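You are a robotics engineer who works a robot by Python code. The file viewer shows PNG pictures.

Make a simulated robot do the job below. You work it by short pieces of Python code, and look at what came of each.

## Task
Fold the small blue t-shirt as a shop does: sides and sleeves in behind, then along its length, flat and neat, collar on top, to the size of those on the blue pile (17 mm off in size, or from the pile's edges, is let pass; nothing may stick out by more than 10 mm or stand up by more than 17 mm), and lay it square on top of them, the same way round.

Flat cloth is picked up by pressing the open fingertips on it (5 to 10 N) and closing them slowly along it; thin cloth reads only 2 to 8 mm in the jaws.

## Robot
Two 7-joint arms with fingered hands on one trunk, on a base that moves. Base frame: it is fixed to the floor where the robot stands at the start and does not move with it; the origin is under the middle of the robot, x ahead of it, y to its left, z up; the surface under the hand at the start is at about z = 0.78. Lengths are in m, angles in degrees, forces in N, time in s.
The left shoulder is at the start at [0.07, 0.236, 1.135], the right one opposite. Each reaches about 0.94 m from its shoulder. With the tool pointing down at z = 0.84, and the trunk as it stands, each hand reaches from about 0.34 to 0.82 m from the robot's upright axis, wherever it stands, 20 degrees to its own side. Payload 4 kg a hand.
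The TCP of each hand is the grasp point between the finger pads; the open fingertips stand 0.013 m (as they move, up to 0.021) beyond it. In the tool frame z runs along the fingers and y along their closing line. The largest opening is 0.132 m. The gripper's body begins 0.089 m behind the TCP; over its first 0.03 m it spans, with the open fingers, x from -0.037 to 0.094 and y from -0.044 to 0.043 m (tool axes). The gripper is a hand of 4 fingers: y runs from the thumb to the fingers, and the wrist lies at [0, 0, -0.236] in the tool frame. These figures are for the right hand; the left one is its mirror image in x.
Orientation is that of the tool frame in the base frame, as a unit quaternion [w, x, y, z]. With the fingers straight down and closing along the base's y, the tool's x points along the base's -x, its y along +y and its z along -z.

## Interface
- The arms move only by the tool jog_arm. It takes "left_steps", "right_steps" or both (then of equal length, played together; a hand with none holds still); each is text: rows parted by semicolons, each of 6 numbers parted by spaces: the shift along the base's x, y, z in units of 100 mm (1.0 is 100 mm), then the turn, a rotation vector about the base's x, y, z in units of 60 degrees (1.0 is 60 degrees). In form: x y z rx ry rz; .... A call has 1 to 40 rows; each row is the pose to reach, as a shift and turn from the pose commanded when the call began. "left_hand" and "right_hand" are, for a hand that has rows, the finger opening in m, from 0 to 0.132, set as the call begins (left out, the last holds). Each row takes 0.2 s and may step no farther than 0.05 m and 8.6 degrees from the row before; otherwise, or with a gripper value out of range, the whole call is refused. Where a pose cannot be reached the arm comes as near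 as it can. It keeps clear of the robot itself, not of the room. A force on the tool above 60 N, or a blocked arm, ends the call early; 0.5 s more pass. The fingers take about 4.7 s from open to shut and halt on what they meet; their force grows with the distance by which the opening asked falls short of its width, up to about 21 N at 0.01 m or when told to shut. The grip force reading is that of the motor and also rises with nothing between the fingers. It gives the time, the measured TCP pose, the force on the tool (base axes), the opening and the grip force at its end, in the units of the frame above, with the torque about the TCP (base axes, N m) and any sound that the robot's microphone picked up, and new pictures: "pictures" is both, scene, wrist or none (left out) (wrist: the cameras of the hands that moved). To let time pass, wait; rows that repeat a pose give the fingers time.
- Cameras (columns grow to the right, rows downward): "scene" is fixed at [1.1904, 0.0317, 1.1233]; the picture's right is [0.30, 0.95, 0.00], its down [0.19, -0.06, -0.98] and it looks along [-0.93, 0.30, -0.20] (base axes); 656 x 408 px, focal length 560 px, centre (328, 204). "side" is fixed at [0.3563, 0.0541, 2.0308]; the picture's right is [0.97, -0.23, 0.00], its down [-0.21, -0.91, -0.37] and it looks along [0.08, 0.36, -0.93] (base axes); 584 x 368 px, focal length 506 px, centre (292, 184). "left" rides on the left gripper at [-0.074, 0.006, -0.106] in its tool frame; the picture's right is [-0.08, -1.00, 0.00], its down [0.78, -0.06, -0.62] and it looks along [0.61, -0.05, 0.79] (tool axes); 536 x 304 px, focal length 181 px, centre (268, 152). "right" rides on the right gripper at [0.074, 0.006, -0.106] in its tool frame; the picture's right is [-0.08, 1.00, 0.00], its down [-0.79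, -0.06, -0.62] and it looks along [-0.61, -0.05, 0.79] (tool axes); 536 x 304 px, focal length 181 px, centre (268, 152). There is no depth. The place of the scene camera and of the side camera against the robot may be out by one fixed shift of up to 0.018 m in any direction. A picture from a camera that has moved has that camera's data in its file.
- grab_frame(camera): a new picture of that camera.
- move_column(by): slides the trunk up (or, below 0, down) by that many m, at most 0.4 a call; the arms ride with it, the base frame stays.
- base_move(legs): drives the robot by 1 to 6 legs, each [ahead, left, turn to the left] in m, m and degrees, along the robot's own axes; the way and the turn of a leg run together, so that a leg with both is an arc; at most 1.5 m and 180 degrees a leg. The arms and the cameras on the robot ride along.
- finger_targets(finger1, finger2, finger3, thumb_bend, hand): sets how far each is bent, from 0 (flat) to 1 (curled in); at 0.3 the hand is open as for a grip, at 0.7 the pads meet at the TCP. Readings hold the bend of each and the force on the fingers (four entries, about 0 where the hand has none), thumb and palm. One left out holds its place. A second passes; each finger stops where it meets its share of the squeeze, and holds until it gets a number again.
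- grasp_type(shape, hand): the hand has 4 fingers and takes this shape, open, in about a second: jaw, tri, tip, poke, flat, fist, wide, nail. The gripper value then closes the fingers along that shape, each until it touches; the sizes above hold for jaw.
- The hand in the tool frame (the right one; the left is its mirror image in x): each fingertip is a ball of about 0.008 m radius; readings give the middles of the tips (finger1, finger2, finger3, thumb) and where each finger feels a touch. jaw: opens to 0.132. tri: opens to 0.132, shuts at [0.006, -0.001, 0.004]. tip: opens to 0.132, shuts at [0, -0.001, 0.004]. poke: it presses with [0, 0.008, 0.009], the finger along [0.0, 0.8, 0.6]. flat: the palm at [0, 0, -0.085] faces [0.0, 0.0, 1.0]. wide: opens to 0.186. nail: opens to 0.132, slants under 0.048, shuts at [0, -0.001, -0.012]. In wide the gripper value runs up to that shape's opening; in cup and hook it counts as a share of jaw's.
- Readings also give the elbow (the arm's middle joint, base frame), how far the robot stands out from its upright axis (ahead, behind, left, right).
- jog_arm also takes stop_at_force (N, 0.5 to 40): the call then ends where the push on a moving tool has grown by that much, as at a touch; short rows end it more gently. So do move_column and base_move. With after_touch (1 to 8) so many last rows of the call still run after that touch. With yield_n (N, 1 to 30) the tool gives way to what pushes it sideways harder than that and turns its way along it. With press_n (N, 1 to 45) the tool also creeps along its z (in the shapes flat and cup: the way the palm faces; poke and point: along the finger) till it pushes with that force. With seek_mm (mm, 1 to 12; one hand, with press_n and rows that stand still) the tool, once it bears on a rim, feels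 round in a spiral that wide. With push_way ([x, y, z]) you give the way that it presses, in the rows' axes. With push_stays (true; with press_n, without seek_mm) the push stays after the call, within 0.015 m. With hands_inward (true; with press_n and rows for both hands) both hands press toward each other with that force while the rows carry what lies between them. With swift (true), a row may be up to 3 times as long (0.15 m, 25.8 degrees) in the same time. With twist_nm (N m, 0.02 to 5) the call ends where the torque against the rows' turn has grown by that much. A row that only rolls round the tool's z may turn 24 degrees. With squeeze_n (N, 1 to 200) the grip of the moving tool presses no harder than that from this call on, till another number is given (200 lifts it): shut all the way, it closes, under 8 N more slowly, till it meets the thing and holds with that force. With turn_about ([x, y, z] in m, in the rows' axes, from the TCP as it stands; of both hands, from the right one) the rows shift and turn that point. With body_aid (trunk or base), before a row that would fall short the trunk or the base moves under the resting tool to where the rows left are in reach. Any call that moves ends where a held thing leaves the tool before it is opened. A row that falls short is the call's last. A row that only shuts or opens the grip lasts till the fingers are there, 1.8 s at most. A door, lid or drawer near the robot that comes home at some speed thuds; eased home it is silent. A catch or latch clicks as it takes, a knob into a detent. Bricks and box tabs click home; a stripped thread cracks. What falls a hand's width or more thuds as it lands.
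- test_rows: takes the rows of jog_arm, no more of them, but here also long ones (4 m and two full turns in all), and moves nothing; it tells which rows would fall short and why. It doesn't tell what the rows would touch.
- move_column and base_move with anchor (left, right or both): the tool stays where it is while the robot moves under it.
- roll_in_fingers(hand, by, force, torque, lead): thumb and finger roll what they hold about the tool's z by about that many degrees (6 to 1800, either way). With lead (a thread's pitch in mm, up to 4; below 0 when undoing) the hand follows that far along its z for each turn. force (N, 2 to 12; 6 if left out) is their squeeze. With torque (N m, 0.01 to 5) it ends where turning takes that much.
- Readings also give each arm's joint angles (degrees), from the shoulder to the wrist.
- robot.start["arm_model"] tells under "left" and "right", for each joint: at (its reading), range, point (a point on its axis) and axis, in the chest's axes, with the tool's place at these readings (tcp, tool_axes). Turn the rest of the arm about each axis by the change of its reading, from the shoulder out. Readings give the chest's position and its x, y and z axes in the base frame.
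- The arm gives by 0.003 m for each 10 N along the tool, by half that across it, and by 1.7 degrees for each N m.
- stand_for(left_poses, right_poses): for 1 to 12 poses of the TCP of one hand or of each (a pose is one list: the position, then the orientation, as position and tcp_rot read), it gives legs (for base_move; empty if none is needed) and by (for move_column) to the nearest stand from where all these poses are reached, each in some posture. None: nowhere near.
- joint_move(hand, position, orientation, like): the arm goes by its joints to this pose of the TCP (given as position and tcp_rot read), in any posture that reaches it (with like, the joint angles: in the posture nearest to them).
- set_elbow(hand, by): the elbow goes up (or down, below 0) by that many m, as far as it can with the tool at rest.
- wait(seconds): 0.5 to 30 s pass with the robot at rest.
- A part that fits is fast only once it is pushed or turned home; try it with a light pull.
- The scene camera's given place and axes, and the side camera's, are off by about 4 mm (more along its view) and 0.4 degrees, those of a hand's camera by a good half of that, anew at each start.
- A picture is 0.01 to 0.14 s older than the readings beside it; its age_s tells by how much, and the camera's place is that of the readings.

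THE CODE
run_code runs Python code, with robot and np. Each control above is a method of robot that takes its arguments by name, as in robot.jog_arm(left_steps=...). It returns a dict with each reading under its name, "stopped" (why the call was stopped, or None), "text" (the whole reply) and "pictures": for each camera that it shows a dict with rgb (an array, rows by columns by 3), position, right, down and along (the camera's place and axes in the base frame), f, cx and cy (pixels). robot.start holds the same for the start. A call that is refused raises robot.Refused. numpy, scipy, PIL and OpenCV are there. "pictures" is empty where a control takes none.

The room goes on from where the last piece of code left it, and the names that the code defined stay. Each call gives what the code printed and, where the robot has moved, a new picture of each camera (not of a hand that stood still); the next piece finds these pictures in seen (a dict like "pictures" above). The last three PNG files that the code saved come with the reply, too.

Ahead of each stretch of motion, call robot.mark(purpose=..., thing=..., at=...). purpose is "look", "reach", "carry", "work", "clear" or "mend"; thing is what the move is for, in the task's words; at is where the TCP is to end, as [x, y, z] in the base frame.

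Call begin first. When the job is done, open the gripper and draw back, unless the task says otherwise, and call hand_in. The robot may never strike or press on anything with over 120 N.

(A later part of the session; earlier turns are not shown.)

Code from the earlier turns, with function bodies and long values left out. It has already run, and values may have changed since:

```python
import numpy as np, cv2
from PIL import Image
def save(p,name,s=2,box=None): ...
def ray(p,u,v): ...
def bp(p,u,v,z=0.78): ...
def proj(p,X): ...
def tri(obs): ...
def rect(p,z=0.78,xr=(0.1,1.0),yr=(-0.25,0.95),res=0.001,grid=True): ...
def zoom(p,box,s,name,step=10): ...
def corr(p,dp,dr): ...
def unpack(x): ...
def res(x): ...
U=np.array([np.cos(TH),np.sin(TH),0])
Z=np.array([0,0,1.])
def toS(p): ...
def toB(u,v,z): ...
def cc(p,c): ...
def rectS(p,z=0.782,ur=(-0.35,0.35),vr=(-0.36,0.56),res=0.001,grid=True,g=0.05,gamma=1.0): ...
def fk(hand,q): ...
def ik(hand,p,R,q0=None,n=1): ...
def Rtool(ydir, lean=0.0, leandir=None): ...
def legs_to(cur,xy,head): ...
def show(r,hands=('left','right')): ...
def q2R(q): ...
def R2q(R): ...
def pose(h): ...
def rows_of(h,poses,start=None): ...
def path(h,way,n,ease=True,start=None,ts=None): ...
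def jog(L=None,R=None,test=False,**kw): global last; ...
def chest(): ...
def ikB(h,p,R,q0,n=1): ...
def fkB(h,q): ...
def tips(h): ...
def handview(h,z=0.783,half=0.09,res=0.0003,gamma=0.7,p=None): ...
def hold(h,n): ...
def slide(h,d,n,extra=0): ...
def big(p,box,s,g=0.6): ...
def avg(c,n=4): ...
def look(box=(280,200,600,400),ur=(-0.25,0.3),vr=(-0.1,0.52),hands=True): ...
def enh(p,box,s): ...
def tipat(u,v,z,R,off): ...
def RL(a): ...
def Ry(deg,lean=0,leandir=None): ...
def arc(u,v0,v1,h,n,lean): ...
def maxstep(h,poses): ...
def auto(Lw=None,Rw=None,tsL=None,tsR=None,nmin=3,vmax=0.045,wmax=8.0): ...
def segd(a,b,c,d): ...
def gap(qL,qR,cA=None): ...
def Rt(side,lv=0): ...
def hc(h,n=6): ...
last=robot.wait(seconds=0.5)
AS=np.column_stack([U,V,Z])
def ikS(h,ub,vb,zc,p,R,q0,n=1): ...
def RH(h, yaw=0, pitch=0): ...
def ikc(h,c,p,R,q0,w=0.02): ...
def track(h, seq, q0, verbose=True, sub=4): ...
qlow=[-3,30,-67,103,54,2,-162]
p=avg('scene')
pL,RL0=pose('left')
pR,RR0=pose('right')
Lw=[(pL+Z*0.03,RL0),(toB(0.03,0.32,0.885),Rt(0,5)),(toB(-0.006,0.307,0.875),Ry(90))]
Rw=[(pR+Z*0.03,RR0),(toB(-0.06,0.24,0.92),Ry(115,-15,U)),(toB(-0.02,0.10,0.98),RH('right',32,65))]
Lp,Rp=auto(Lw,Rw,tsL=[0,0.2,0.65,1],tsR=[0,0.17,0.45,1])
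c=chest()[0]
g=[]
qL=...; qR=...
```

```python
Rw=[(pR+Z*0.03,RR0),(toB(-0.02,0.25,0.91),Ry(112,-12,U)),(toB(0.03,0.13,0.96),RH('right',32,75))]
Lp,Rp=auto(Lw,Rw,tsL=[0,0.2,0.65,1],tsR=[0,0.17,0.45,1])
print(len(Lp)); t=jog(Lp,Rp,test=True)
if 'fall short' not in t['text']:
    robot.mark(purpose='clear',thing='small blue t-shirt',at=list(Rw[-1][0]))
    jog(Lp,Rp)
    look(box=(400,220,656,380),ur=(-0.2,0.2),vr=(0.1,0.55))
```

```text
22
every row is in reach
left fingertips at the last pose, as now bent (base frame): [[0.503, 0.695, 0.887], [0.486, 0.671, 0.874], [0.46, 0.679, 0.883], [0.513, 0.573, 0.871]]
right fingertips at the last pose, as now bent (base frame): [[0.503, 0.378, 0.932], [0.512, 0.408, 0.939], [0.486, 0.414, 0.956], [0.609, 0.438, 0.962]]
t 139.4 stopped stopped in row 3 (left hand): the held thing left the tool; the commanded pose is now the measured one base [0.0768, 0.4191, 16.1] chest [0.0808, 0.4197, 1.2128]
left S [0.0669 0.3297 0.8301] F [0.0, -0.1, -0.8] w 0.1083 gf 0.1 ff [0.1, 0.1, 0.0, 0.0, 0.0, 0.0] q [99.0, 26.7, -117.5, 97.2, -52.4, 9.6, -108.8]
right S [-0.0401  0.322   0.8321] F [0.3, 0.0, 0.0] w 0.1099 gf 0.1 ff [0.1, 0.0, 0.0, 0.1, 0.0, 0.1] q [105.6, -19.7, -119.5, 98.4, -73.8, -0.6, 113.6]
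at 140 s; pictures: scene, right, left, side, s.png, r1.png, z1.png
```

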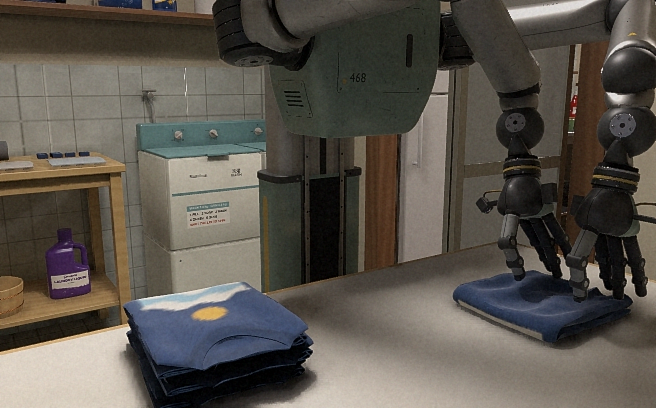

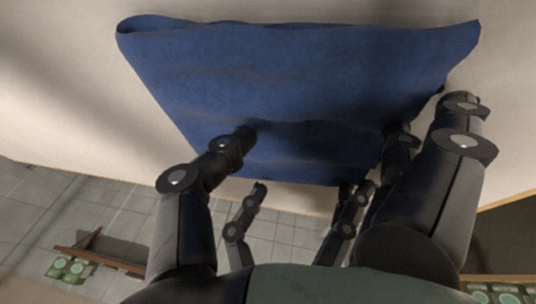

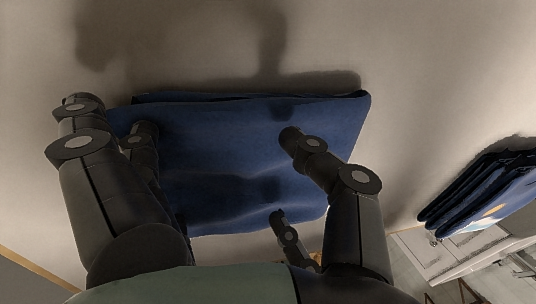

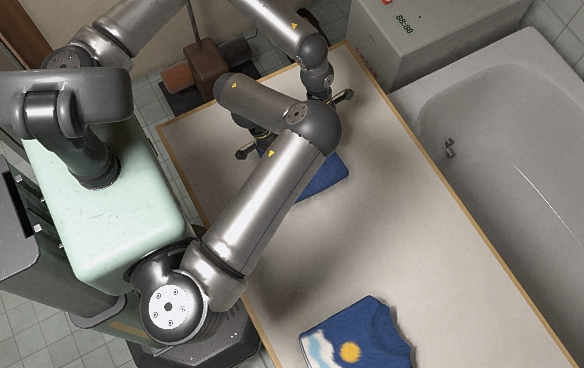

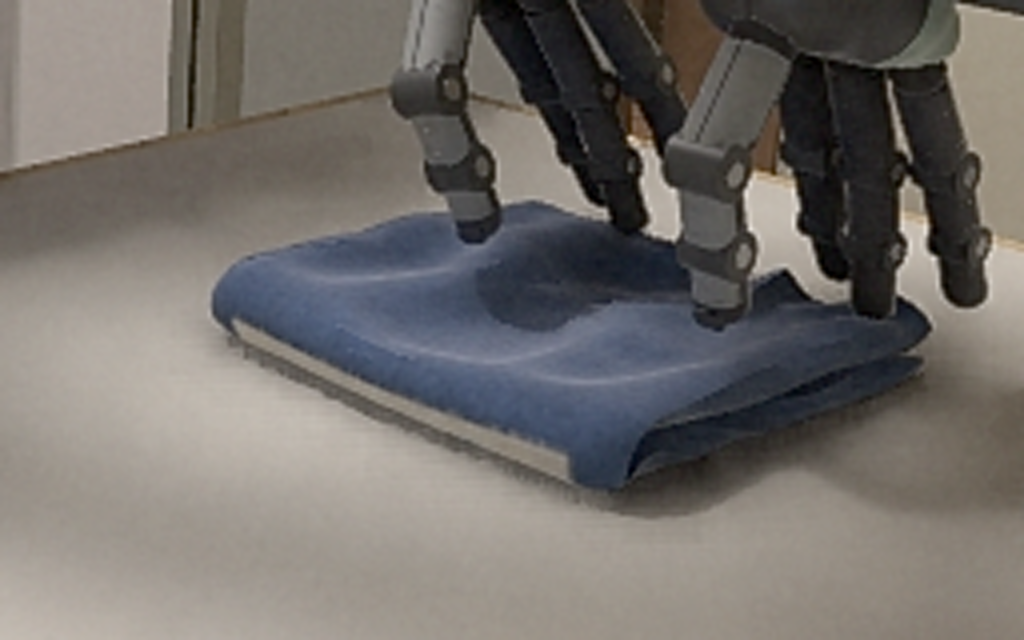

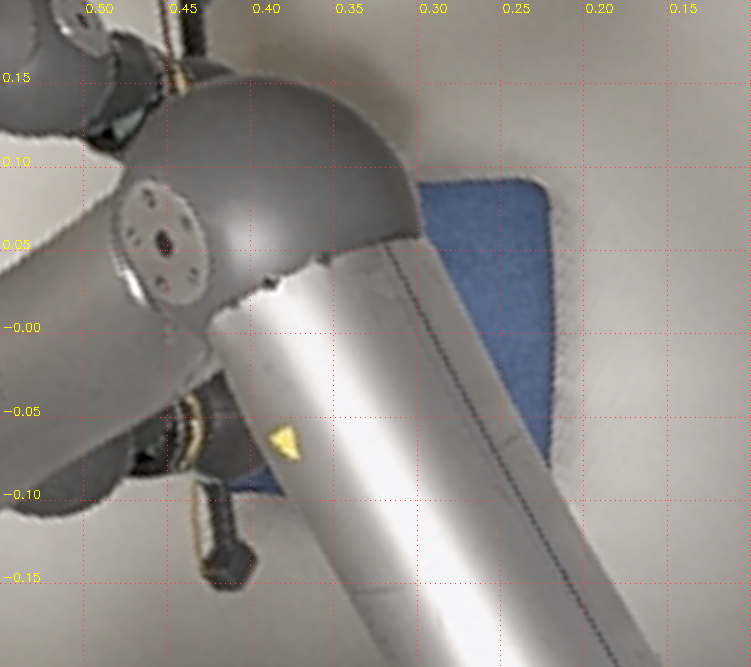

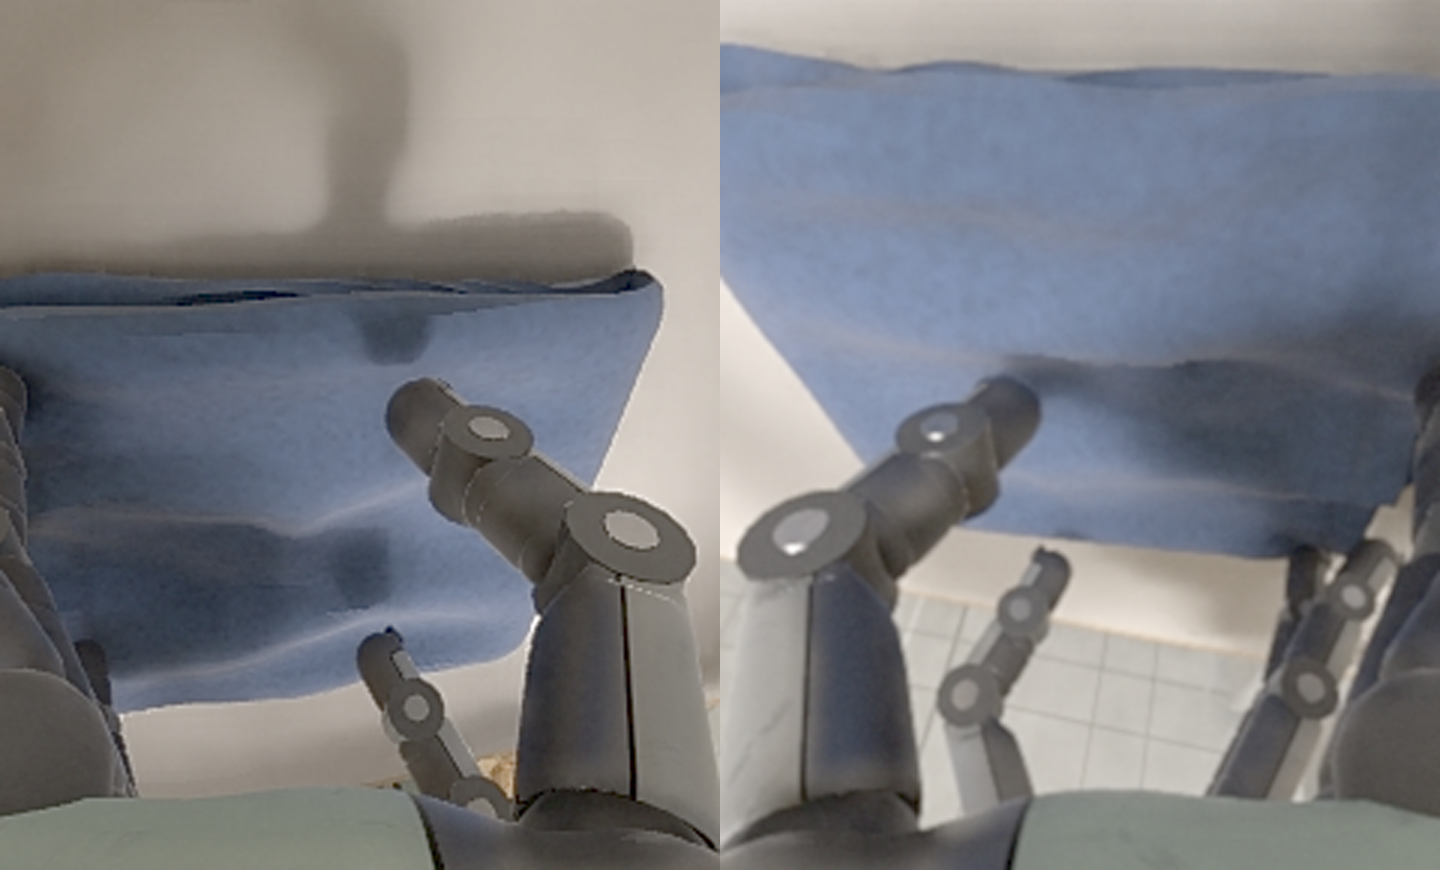

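```python
pL,RL0=pose('left'); pR,RR0=pose('right')
Lw=[(pL+Z*0.02,RL0),(toB(0.03,0.32,0.88),Rt(0,5)),(toB(-0.006,0.307,0.885),Ry(90))]
Rw=[(pR+Z*0.02,RR0),(toB(-0.02,0.25,0.91),Ry(112,-12,U)),(toB(0.03,0.13,0.96),RH('right',32,75))]
Lp,Rp=auto(Lw,Rw,tsL=[0,0.15,0.62,1],tsR=[0,0.12,0.42,1])
t=jog(Lp,Rp,test=True)
if 'fall short' not in t['text']:
    jog(Lp,Rp)
    look(box=(400,220,656,380),ur=(-0.2,0.2),vr=(0.1,0.55),hands=False)
    Image.fromarray(np.vstack([big(hc('left'),(0,0,536,304),2,0.55),big(hc('right'),(0,0,536,304),2,0.55)])).save('z1.png')
```

```text
every row is in reach
left fingertips at the last pose, as now bent (base frame): [[0.503, 0.695, 0.897], [0.486, 0.671, 0.884], [0.46, 0.679, 0.893], [0.514, 0.573, 0.881]]
right fingertips at the last pose, as now bent (base frame): [[0.503, 0.378, 0.932], [0.512, 0.408, 0.939], [0.486, 0.414, 0.956], [0.609, 0.438, 0.962]]
t 144.9 stopped None base [0.0768, 0.4191, 16.1] chest [0.0813, 0.4174, 1.2123]
left S [-0.0061  0.3068  0.8855] F [0.0, 0.2, -0.2] w 0.1083 gf 0.1 ff [0.0, 0.0, 0.0, 0.0, 0.0, 0.0] q [107.0, 17.2, -113.3, 109.1, -67.3, 9.4, -89.9]
right S [0.0298 0.1306 0.9611] F [0.1, 0.2, -0.2] w 0.1099 gf 0.0 ff [0.0, 0.0, 0.1, 0.0, 0.0, 0.0] q [117.2, 57.9, -122.9, 125.2, -39.0, 6.8, -26.0]
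at 145 s; pictures: scene, right, left, side, s.png, r1.png, z1.png
```

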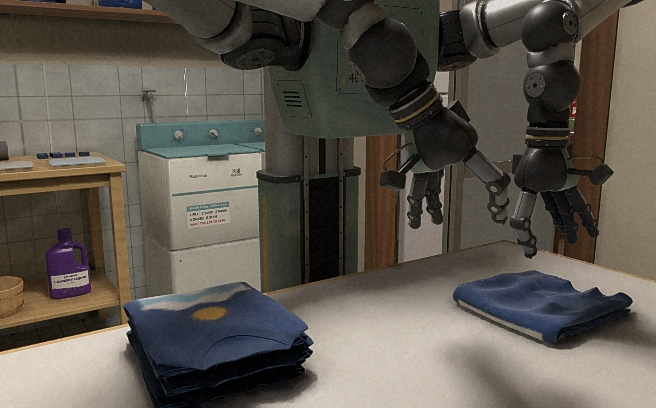

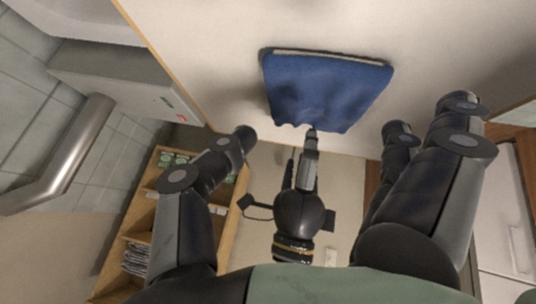

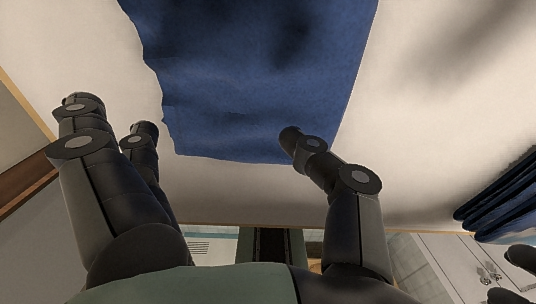

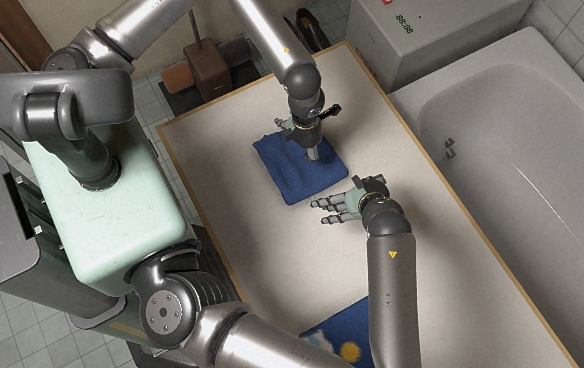

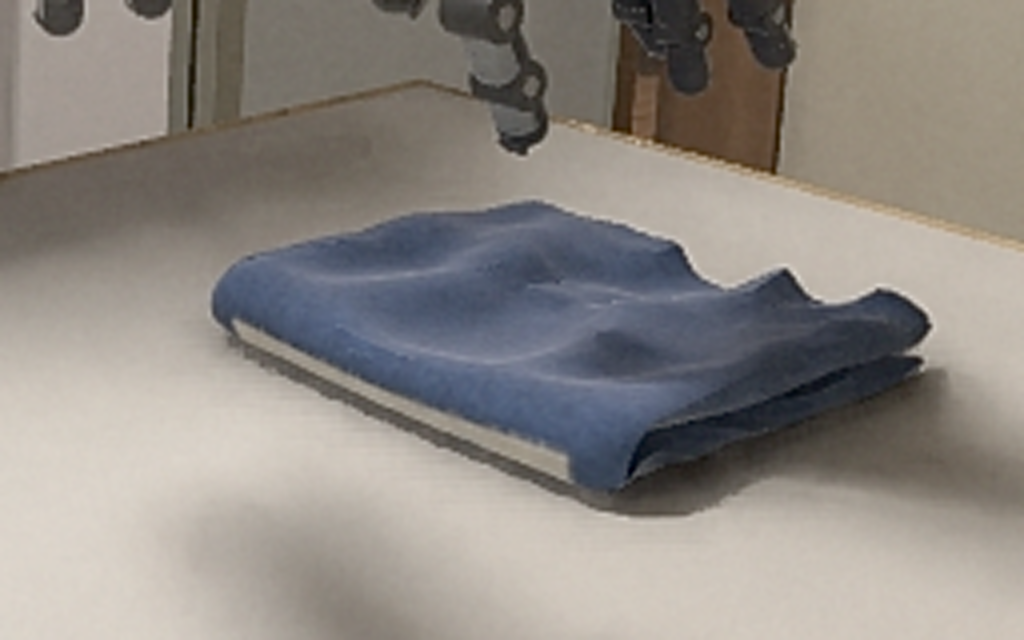

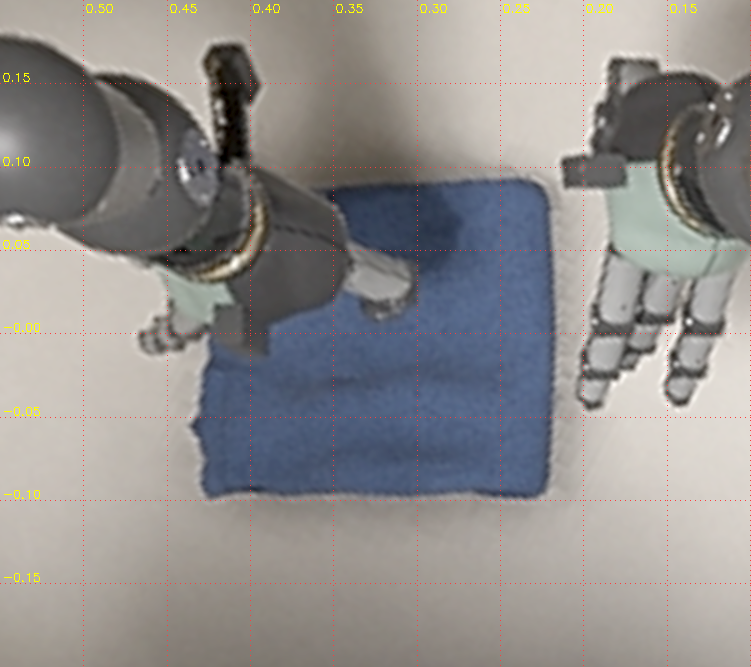

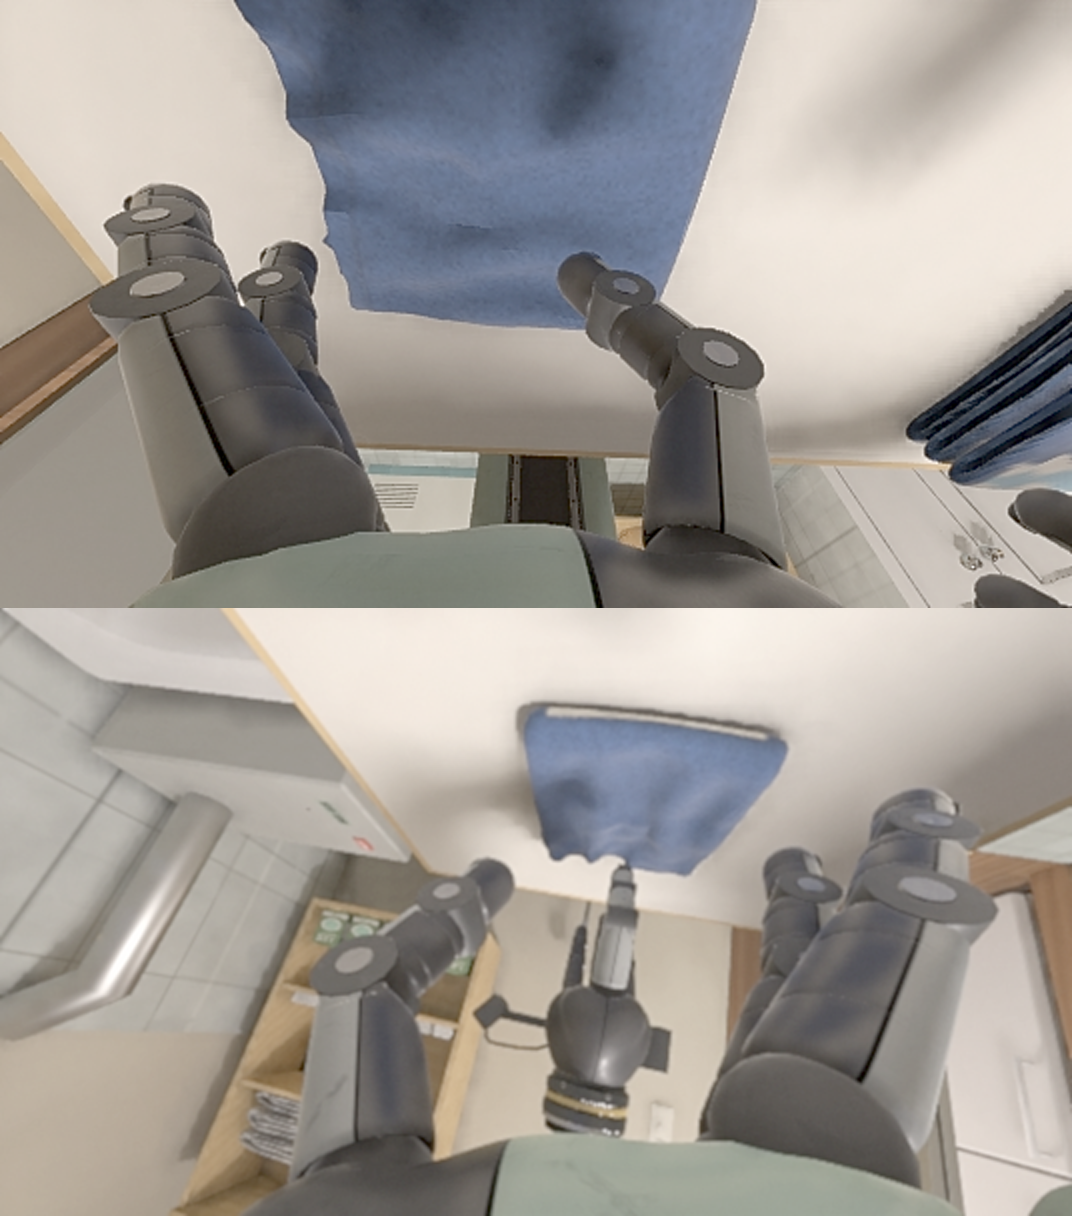

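```python
robot.mark(purpose='reach',thing='small blue t-shirt',at=list(toB(-0.006,0.307,0.80)))
legs=legs_to(last['robot x, y, heading'],toB(-0.715,0.12,0),15.7); print(legs)
last=robot.base_move(legs=legs,anchor='left'); show(last)
print(toS(np.r_[last['robot x, y, heading'][:2],0]))
if not last['stopped']:
    last=robot.grasp_type(shape='jaw',hand='left'); show(last)
print(tips('left').round(4))
look(box=(400,220,656,380),ur=(-0.2,0.2),vr=(0.1,0.55),hands=False)
```

```text
[[-0.24729665638827264, -0.13782637991044328, -0.40000000000000213]]
t 151.4 stopped None base [-0.1238, 0.2191, 15.3] chest [-0.119, 0.22, 1.2129]
left S [-0.0044  0.3075  0.8857] F [-0.1, 0.1, 0.2] w 0.1083 gf 0.2 ff [0.1, 0.1, 0.1, 0.0, 0.0, 0.0] q [101.0, 5.4, -136.4, 42.4, -64.1, 40.2, -137.8]
right S [-0.2185 -0.0097  0.961 ] F [0.0, 0.3, 0.0] w 0.1099 gf 0.1 ff [0.0, 0.1, 0.0, 0.1, 0.0, 0.0] q [117.2, 58.0, -122.9, 125.3, -39.0, 6.7, -26.0]
[-0.71542251  0.12043259  0.        ]
t 152.3 stopped None base [-0.1237, 0.2191, 15.3] chest [-0.1188, 0.2202, 1.2129]
left S [-0.0042  0.3075  0.8856] F [-0.1, 0.0, 0.1] w 0.1304 gf 0.0 ff [0.0, 0.0, 0.0, 0.0, 0.0, 0.0] q [101.0, 5.4, -136.4, 42.4, -64.1, 40.2, -137.8]
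right S [-0.2183 -0.0096  0.961 ] F [0.0, 0.2, 0.1] w 0.1099 gf 0.0 ff [0.0, 0.1, 0.0, 0.0, 0.0, 0.1] q [117.2, 58.0, -122.9, 125.3, -39.0, 6.7, -26.0]
[[ 0.0183  0.3822  0.8815]
 [-0.0043  0.3817  0.8796]
 [-0.0271  0.3836  0.881 ]
 [-0.0052  0.2377  0.8803]]
at 152 s; pictures: scene, right, left, side, s.png, r1.png
```

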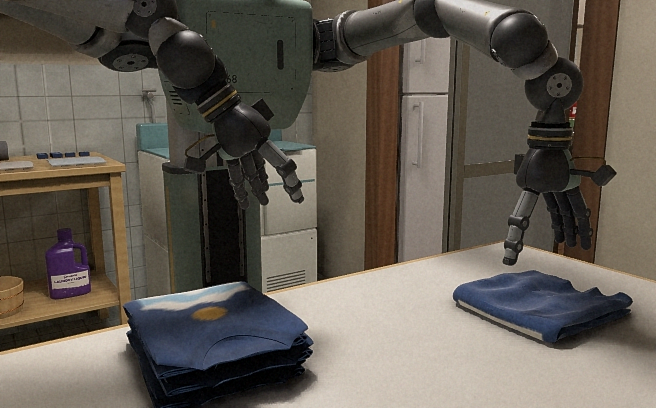

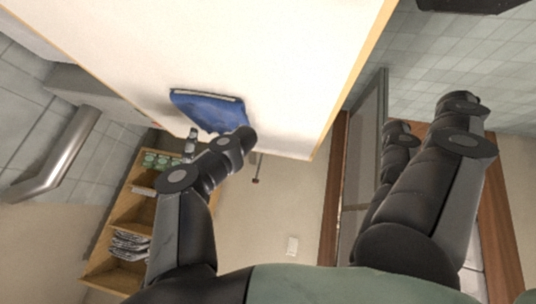

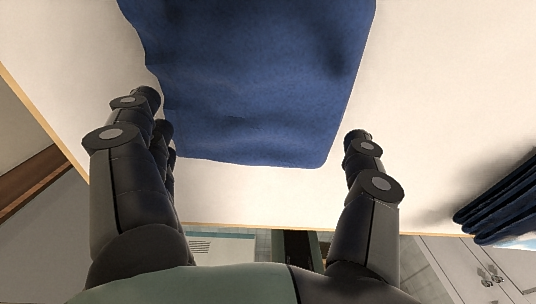

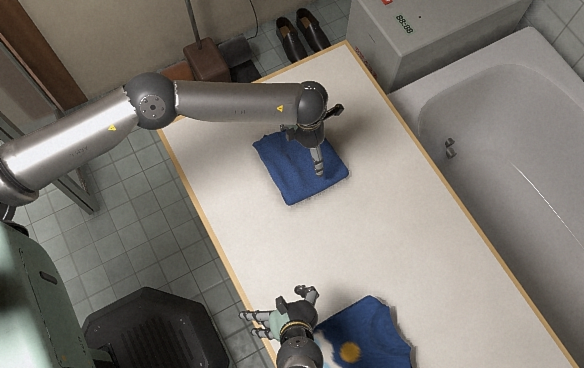

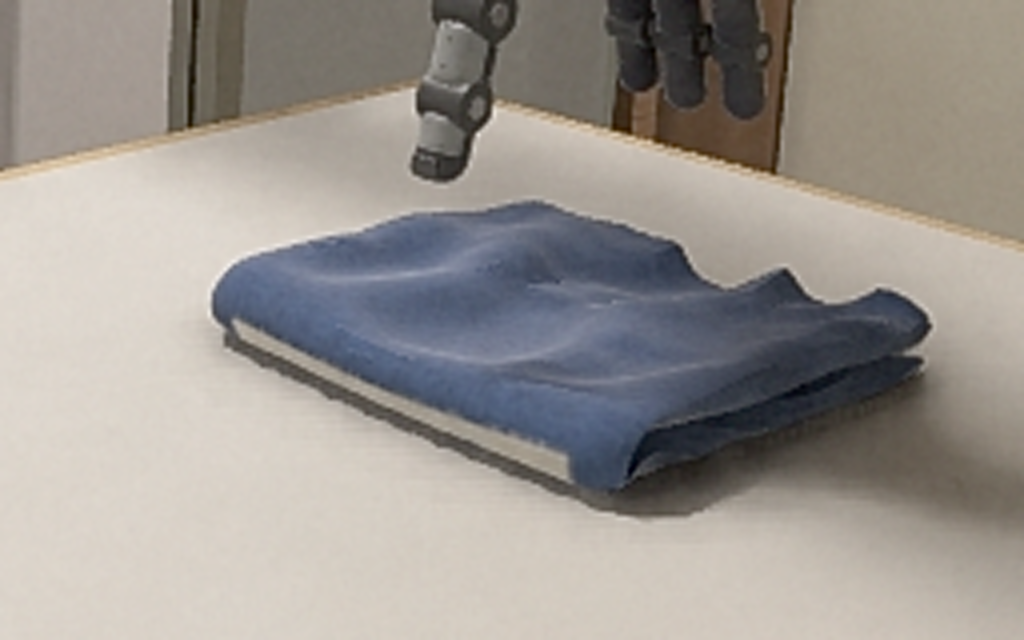

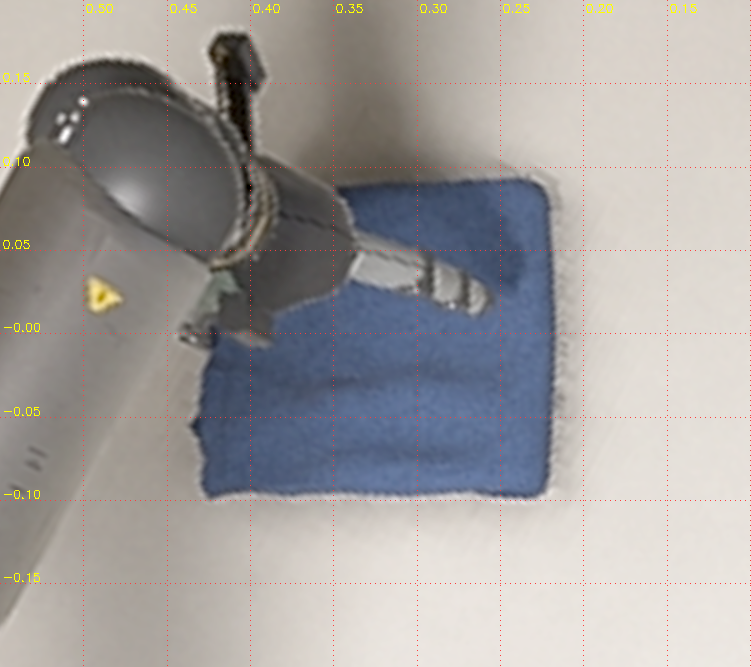

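```python
VC=0.12
Lw=[(toB(-0.005,0.307,0.828),Ry(90))]
Rw=[(toB(-0.28,-0.005,0.93),RH('right',32,50)),(toB(-0.345,0.01,0.86),RH('right',32,22)),(toB(-0.375,VC-0.064-0.03,0.785),RH('right',32,0))]
Lp,Rp=auto(Lw,Rw)
print(len(Lp)); t=jog(Lp,Rp,test=True)
q=np.array(last['right_joint angles']);c=chest()[0]
for b in Rp:
    q,e,pts=ikc('right',c,*b,q); print(q.round(0),round(e,1),pts[3].round(2))
```

```text
12
right hand would fall short: row 4, 5, 6, 7, 8, 9, 10, 11, 12 (row 4: joint 4 at its end (1 is at the shoulder); short by 0.007 m and 2.0 degrees; another posture of the arm reaches the last pose; with body_aid the robot looks for a place from which the rows are in reach)
left fingertips at the last pose, as now bent (base frame): [[0.51, 0.669, 0.824], [0.489, 0.662, 0.823], [0.466, 0.657, 0.824], [0.528, 0.522, 0.823]]
right fingertips at the last pose, as now bent (base frame): [[0.239, 0.196, 0.682], [0.23, 0.22, 0.7], [0.205, 0.227, 0.682], [0.233, 0.224, 0.804]]
[ 116.   60. -123.  129.  -38.    0.  -28.] 0.0 [ 0.25 -0.53  0.07]
[ 114.   64. -123.  135.  -36.   -8.  -32.] 0.0 [ 0.23 -0.54  0.06]
[ 110.   68. -124.  141.  -31.  -18.  -40.] 0.0 [ 0.22 -0.55  0.04]
[  8.  40.  -3. 142. -82. -29. -61.] 9.9 [ 0.14 -0.46 -0.26]
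[ -9.  21.  12. 142. -82. -32. -89.] 22.0 [ 0.05 -0.36 -0.32]
[ -22.   -6.   26.  142.  -82.  -31. -124.] 20.5 [-0.04 -0.22 -0.33]
[ -31.  -21.   31.  142.  -79.  -26. -148.] 5.4 [-0.08 -0.13 -0.3 ]
[ -41.  -21.   26.  138.  -68.  -16. -165.] 0.0 [-0.13 -0.13 -0.27]
[ -51.   11.   -0.  132.  -25.   -1. -170.] 0.1 [-0.18 -0.31 -0.24]
[ -47.   30.  -19.  126.    2.   11. -170.] 0.0 [-0.14 -0.4  -0.23]
[ -41.   36.  -30.  120.   13.   18. -170.] 0.0 [-0.1  -0.43 -0.24]
[ -37.   37.  -36.  114.   19.   24. -170.] 0.0 [-0.09 -0.43 -0.25]
at 152 s; pictures: scene, side
```

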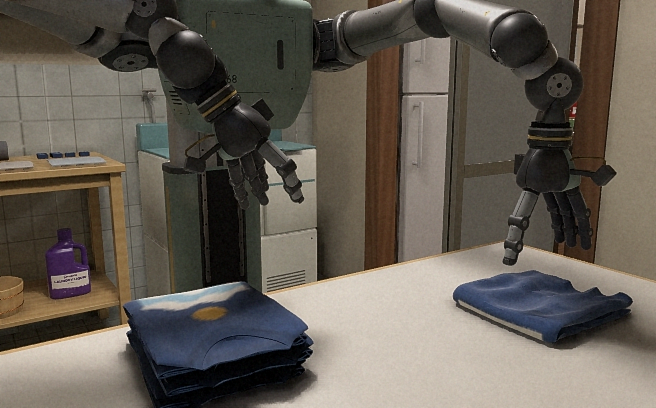

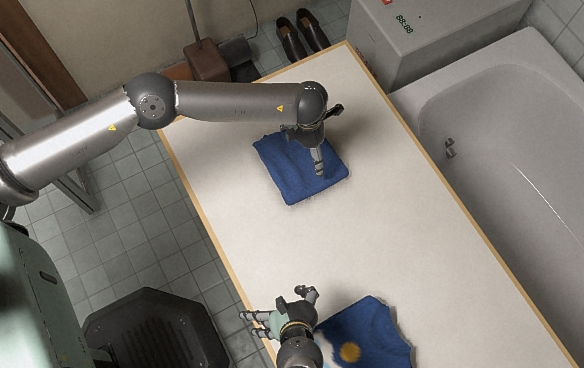

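```python
show(last)
def trial(Lw,Rw,**k):
    Lp,Rp=auto(Lw,Rw,**k)
    kw={}
    if Lp: kw['left_steps']=rows_of('left',Lp)
    if Rp: kw['right_steps']=rows_of('right',Rp)
    t=robot.test_rows(**kw)['text']
    print(len(Lp or Rp),[l for l in t.split('\n') if 'fingertips' not in l])
    return Lp,Rp,'fall short' not in t
end=(toB(-0.375,VC-0.064-0.03,0.785),RH('right',32,0))
cands={
'a':[(toB(-0.22,0.04,0.94),RH('right',32,50)),(toB(-0.27,0.05,0.89),RH('right',32,28)),(toB(-0.34,0.04,0.83),RH('right',32,10)),end],
'b':[(toB(-0.27,0.03,0.90),RH('right',40,60)),(toB(-0.33,0.05,0.84),RH('right',45,35)),end],
'c':[(toB(-0.27,0.03,0.91),RH('right',50,60)),(toB(-0.33,0.05,0.85),RH('right',55,25)),(toB(-0.37,0.04,0.80),RH('right',45,0)),end],
'd':[(toB(-0.29,0.02,0.89),RH('right',32,65)),(toB(-0.35,0.04,0.82),RH('right',35,45)),end],
}
for k,w in cands.items():
    print(k,end=' '); trial(None,w)
```

```text
t 152.3 stopped None base [-0.1237, 0.2191, 15.3] chest [-0.1188, 0.2202, 1.2129]
left S [-0.0042  0.3075  0.8856] F [-0.1, 0.0, 0.1] w 0.1304 gf 0.0 ff [0.0, 0.0, 0.0, 0.0, 0.0, 0.0] q [101.0, 5.4, -136.4, 42.4, -64.1, 40.2, -137.8]
right S [-0.2183 -0.0096  0.961 ] F [0.0, 0.2, 0.1] w 0.1099 gf 0.0 ff [0.0, 0.1, 0.0, 0.0, 0.0, 0.1] q [117.2, 58.0, -122.9, 125.3, -39.0, 6.7, -26.0]
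a 14 ['every row is in reach']
b 16 ['every row is in reach']
c 17 ['every row is in reach']
d 19 ['every row is in reach']
at 152 s; pictures: scene, side
```

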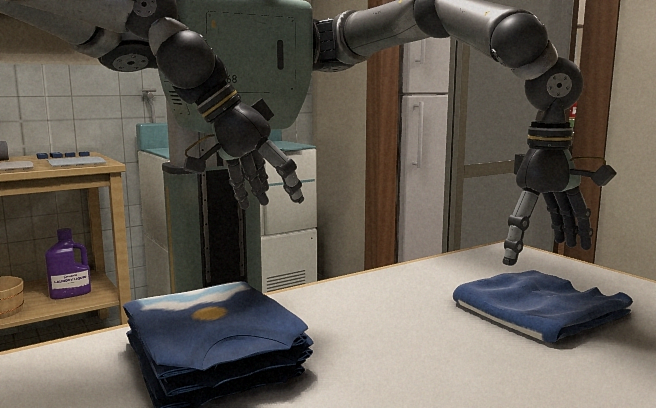

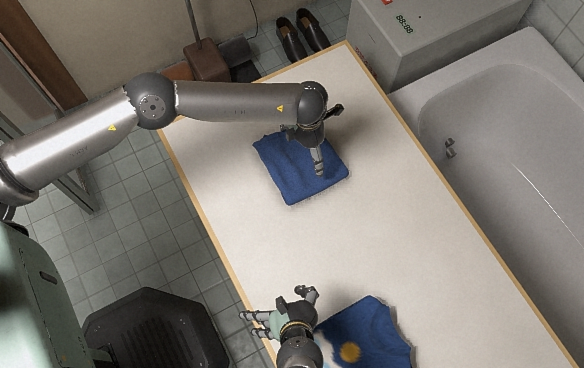

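```python
def boxd(P,lo,hi):
    d=np.maximum(np.maximum(lo-P,P-hi),0); return np.linalg.norm(d,axis=-1)
def handpts(h,p,R,f2=0.085,th=-0.076):
    s=1 if h=='right' else -1
    pts=[(0.023,0.103,-0.012),(-0.023,0.103,-0.012),(0,f2,0.005),(0,th,0.005),(0.023,0.09,-0.05),(-0.023,0.09,-0.05),(0.10,0.02,-0.106),(0.10,-0.01,-0.106),(0.085,0.006,-0.088),(0,0.045,-0.1),(0,-0.045,-0.1)]
    return np.array([toS(p+R@np.array([s*x,y,z])) for x,y,z in pts])
def clear(h,P,**k):
    T=[];Pl=[]
    for p,R in P:
        X=handpts(h,p,R,**k)
        T.append(boxd(X,np.array([-0.308,-1,0.70]),np.array([0.307,0.6,0.782])).min()-0.008)
        Pl.append(boxd(X,np.array([-0.242,-0.262,0.78]),np.array([-0.015,-0.076,0.84])).min()-0.008)
    return np.round(T,3),np.round(Pl,3)
for k,w in cands.items():
    Rp=auto(None,w)[1]; a,b=clear('right',Rp); print(k,a,b.min())
```

```text
a [0.134 0.121 0.105 0.086 0.066 0.041 0.016 0.009 0.013 0.027 0.037 0.045 0.051 0.055] 0.075
b [0.132 0.118 0.103 0.088 0.074 0.062 0.054 0.053 0.055 0.05  0.054 0.06  0.059 0.058 0.056 0.055] 0.066
c [0.133 0.121 0.108 0.094 0.08  0.067 0.055 0.049 0.046 0.037 0.032 0.037 0.047 0.048 0.05  0.053 0.055] 0.048
d [0.134 0.125 0.114 0.103 0.092 0.084 0.077 0.075 0.078 0.078 0.074 0.072 0.074 0.077 0.075 0.07  0.064 0.059 0.055] 0.09
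at 152 s; pictures: none, as the robot has not moved
```

```python
Lp,Rp,ok=trial([(toB(-0.005,0.307,0.828),Ry(90))],cands['b'])
if ok:
    robot.mark(purpose='reach',thing='small blue t-shirt',at=list(toB(-0.005,0.307,0.805)))
    jog(Lp,Rp,left_hand=0.107,right_hand=0.07)
    print(tips('left').round(4)); print(tips('right').round(4),last['right_shape'])
    if not last['stopped']:
        jog(slide('left',-Z*0.03,6),None,stop_at_force=4)
        print(tips('left').round(4))
look(box=(400,220,656,380),ur=(-0.2,0.2),vr=(0.1,0.55),hands=False)
```

```text
16 ['every row is in reach']
t 156.8 stopped None base [-0.1237, 0.2191, 15.3] chest [-0.12, 0.2202, 1.2129]
left S [-0.0063  0.307   0.8284] F [0.0, -0.1, 0.1] w 0.1064 gf 0.0 ff [0.1, 0.0, 0.0, 0.1, 0.0, 0.0] q [93.7, 4.0, -134.9, 36.5, -62.6, 37.1, -139.4]
right S [-0.3745  0.0258  0.785 ] F [0.3, 0.0, 0.3] w 0.0699 gf 0.1 ff [0.0, 0.0, 0.0, 0.0, 0.0, 0.0] q [15.8, 48.1, -111.7, 109.7, 74.7, 9.5, -151.3]
[[ 0.0164  0.3685  0.824 ]
 [-0.0057  0.3702  0.823 ]
 [-0.0286  0.3687  0.8237]
 [-0.0063  0.2433  0.8242]]
[[-0.3703  0.0006  0.6842]
 [-0.3705  0.0283  0.7426]
 [-0.397   0.0388  0.6833]
 [-0.3703  0.0279  0.8303]] tip
t 158.8 stopped stopped in row 6 (left hand): the force on the tool changed by as much as was asked; the commanded pose now lies on the row's line, as far along as the tool got base [-0.1237, 0.2191, 15.3] chest [-0.1204, 0.2199, 1.2128]
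left S [-0.0059  0.3073  0.8021] F [-0.1, -0.1, 2.2] w 0.1067 gf 0.2 ff [0.0, 0.0, 0.0, 0.1, 0.1, 0.0] q [90.3, 2.3, -137.1, 32.7, -60.2, 38.2, -138.9]
right S [-0.3746  0.0257  0.785 ] F [0.4, 0.1, 0.4] w 0.0699 gf 0.0 ff [0.0, 0.1, 0.0, 0.1, 0.1, 0.0] q [15.8, 48.0, -111.7, 109.7, 74.7, 9.5, -151.3]
[[ 0.0168  0.3688  0.798 ]
 [-0.0053  0.3705  0.7969]
 [-0.0282  0.369   0.7976]
 [-0.0054  0.2448  0.7994]]
at 159 s; pictures: scene, right, left, side, s.png, r1.png
```

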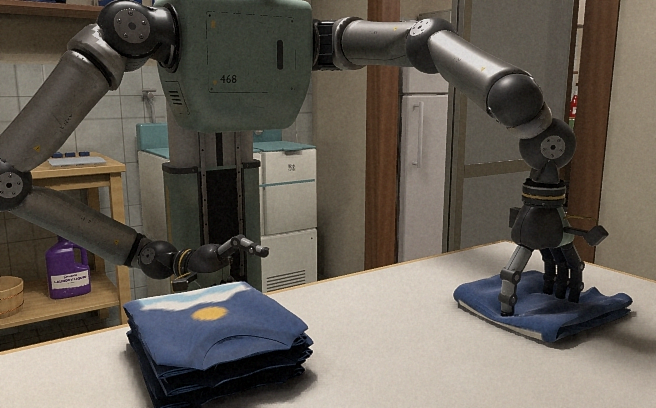

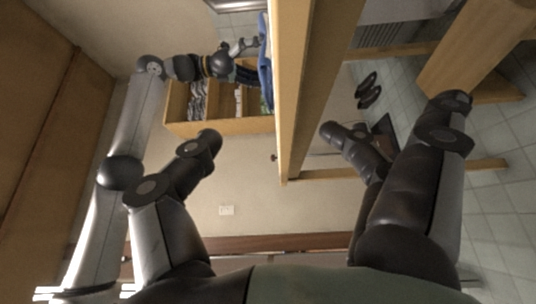

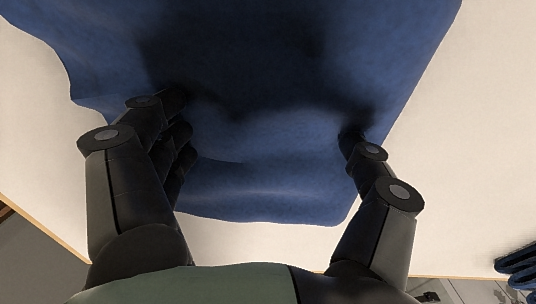

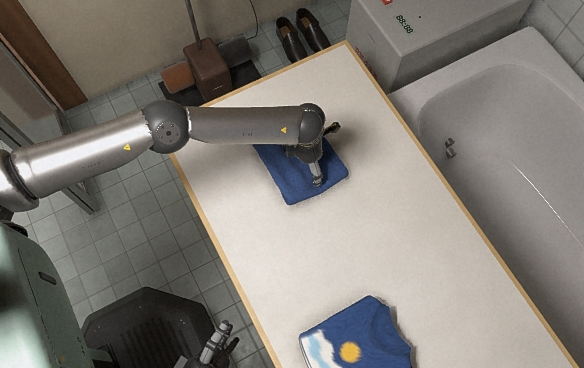

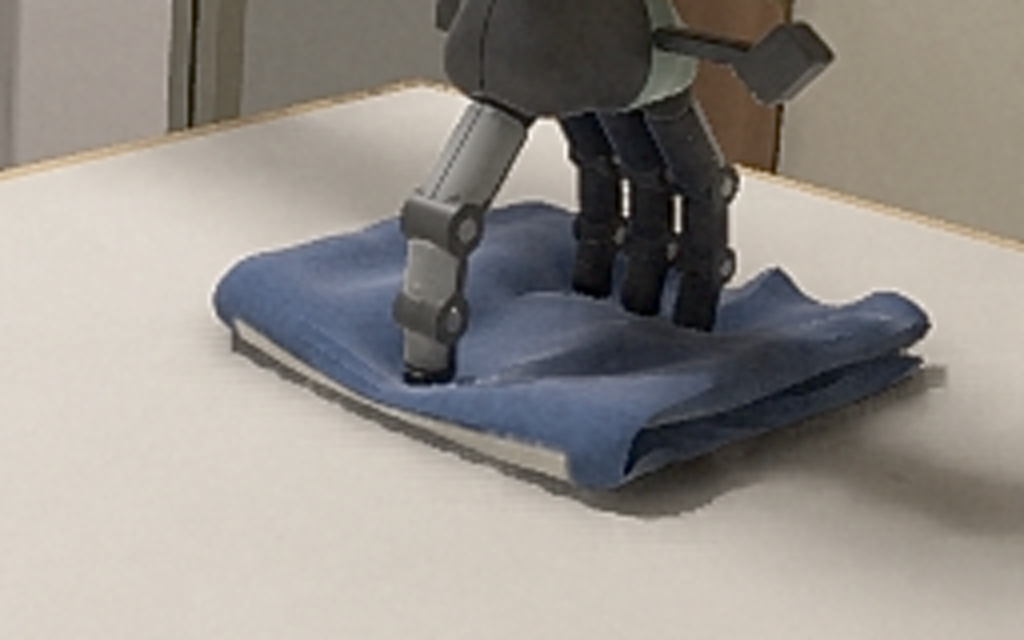

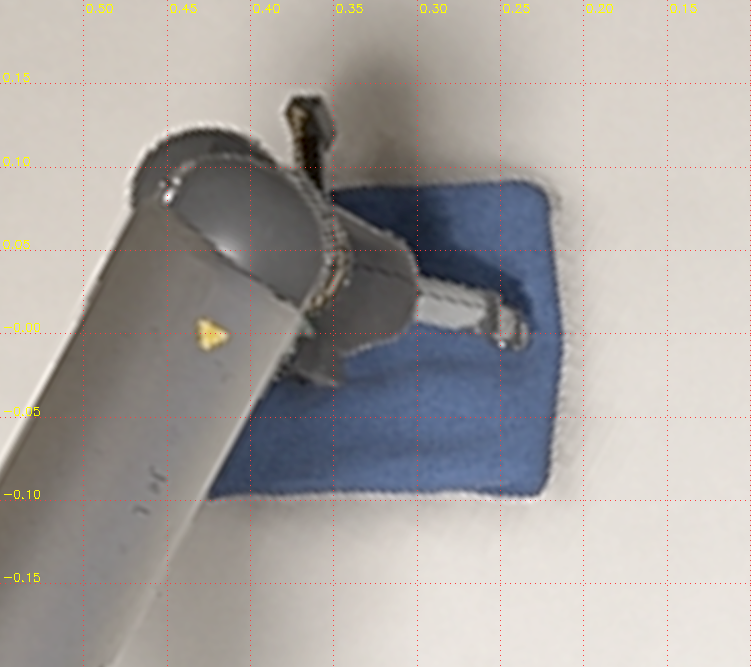

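```python
robot.mark(purpose='work',thing='small blue t-shirt',at=list(toB(-0.205,VC,0.80)))
p0,R0=pose('left'); z0=p0[2]
rows=[(p0,R0)]*3+path('left',[(toB(-0.018,0.287,z0),Ry(102))],4)
jog(rows,None,press_n=7)
print(tips('left').round(4),'torque S',(AS.T@np.array(last['left_wrist_torque'])).round(3),'F S',(AS.T@np.array(last['left_force'])).round(2))
look(box=(400,220,656,380),ur=(-0.2,0.2),vr=(0.1,0.55),hands=False)
```

```text
t 160.7 stopped None base [-0.1237, 0.2191, 15.3] chest [-0.1209, 0.22, 1.2127]
left S [-0.0176  0.2882  0.8   ] F [1.5, 2.1, 7.3] w 0.1083 gf 0.1 ff [0.0, 0.1, 0.1, 0.0, 0.0, 0.0] q [90.7, 4.5, -128.5, 38.7, -63.8, 28.7, -126.8]
right S [-0.3748  0.0258  0.7851] F [0.3, 0.2, 0.2] w 0.0699 gf 0.1 ff [0.0, 0.1, 0.1, 0.1, 0.0, 0.0] q [15.8, 48.0, -111.7, 109.7, 74.7, 9.5, -151.3]
[[-0.0081  0.3531  0.7964]
 [-0.0301  0.3502  0.795 ]
 [-0.0527  0.3443  0.7936]
 [-0.0042  0.226   0.7959]] torque S [ 0.277  0.099 -0.1  ] F S [2.01 1.62 7.3 ]
at 161 s; pictures: scene, left, side, s.png, r1.png
```

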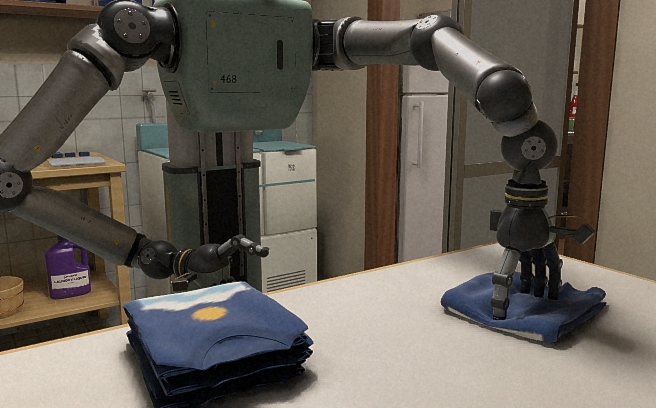

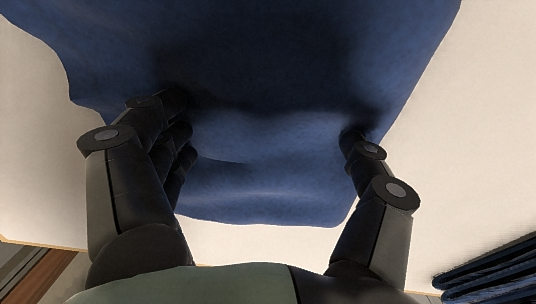

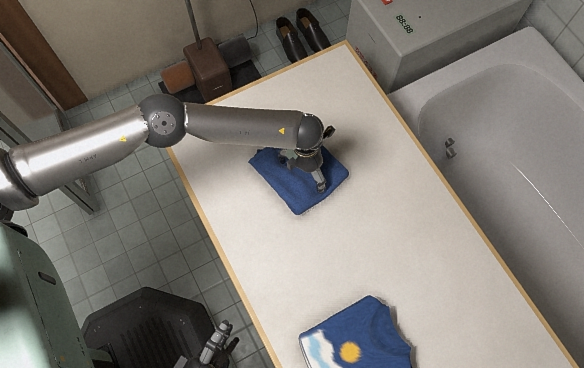

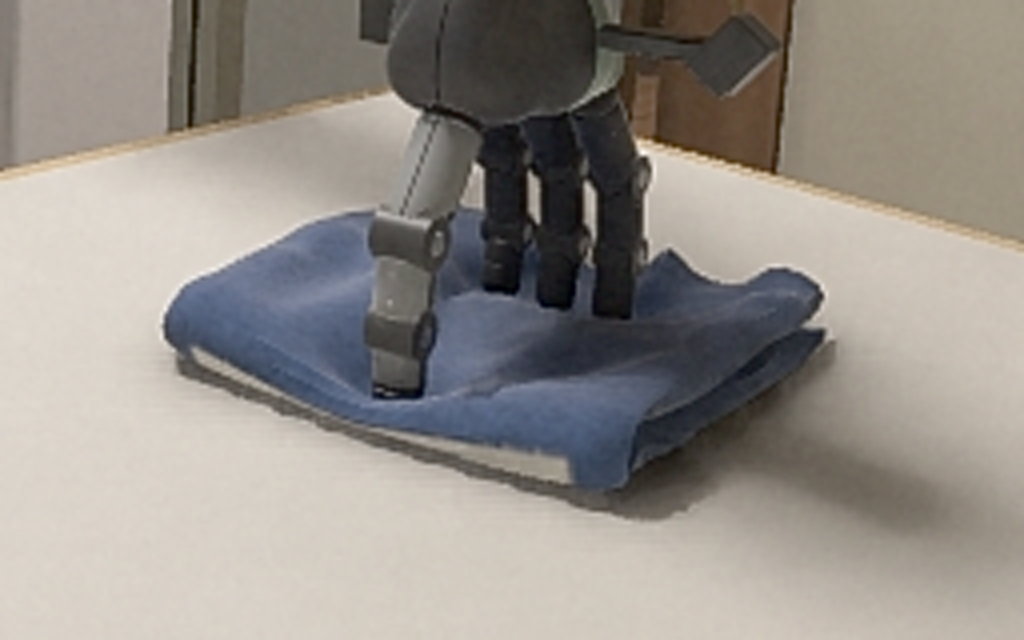

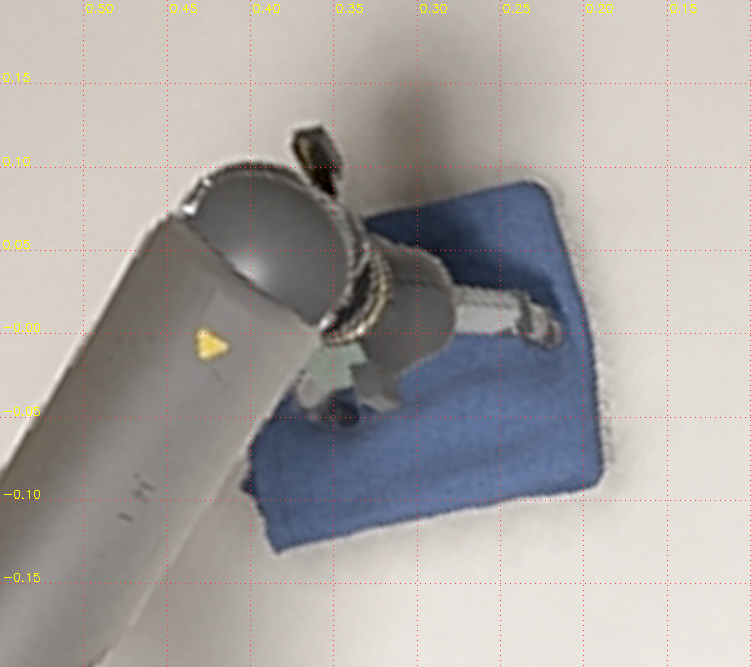

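```python
p0,R0=pose('left'); z0=p0[2]
way=[(toB(-0.07,0.20,z0),Ry(145)),(toB(-0.135,0.135,z0),Ry(180)),(toB(-0.203,VC,z0),Ry(180))]
rows=path('left',way,22,ts=[0,0.4,0.74,1]); print(maxstep('left',rows))
t=jog(rows,None,test=True)
if 'fall short' not in t['text']:
    jog(rows,None,press_n=7)
    print(tips('left').round(4),'torque S',(AS.T@np.array(last['left_wrist_torque'])).round(3),'F S',(AS.T@np.array(last['left_force'])).round(2))
look(box=(260,220,516,380),ur=(-0.42,0.0),vr=(-0.1,0.35),hands=False)
Image.fromarray(np.rot90(big(hc('right'),(170,0,400,304),4,0.6),-1).copy()).save('z1.png')
```

```text
[np.float64(0.016710107047163688), np.float64(6.042967747834384)]
every row is in reach
left fingertips at the last pose, as now bent (base frame): [[0.304, 0.361, 0.791], [0.31, 0.339, 0.791], [0.316, 0.317, 0.791], [0.43, 0.373, 0.793]]
t 165.7 stopped None base [-0.1237, 0.2191, 15.3] chest [-0.1207, 0.2196, 1.2127]
left S [-0.2045  0.1184  0.8009] F [5.0, -1.1, 6.6] w 0.1072 gf 0.0 ff [0.0, 0.0, 0.1, 0.0, 0.0, 0.1] q [81.5, 9.8, -95.5, 83.5, -81.7, -7.9, -16.4]
right S [-0.3746  0.0255  0.785 ] F [0.2, 0.2, 0.3] w 0.0699 gf 0.0 ff [0.0, 0.1, 0.1, 0.0, 0.1, 0.1] q [15.8, 48.1, -111.7, 109.7, 74.7, 9.5, -151.3]
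[[-0.2659  0.1413  0.7963]
 [-0.2677  0.1192  0.7953]
 [-0.2664  0.0954  0.796 ]
 [-0.1421  0.1179  0.7983]] torque S [0.426 0.701 0.02 ] F S [ 4.52 -2.41  6.6 ]
at 166 s; pictures: scene, left, side, s.png, r1.png, z1.png
```

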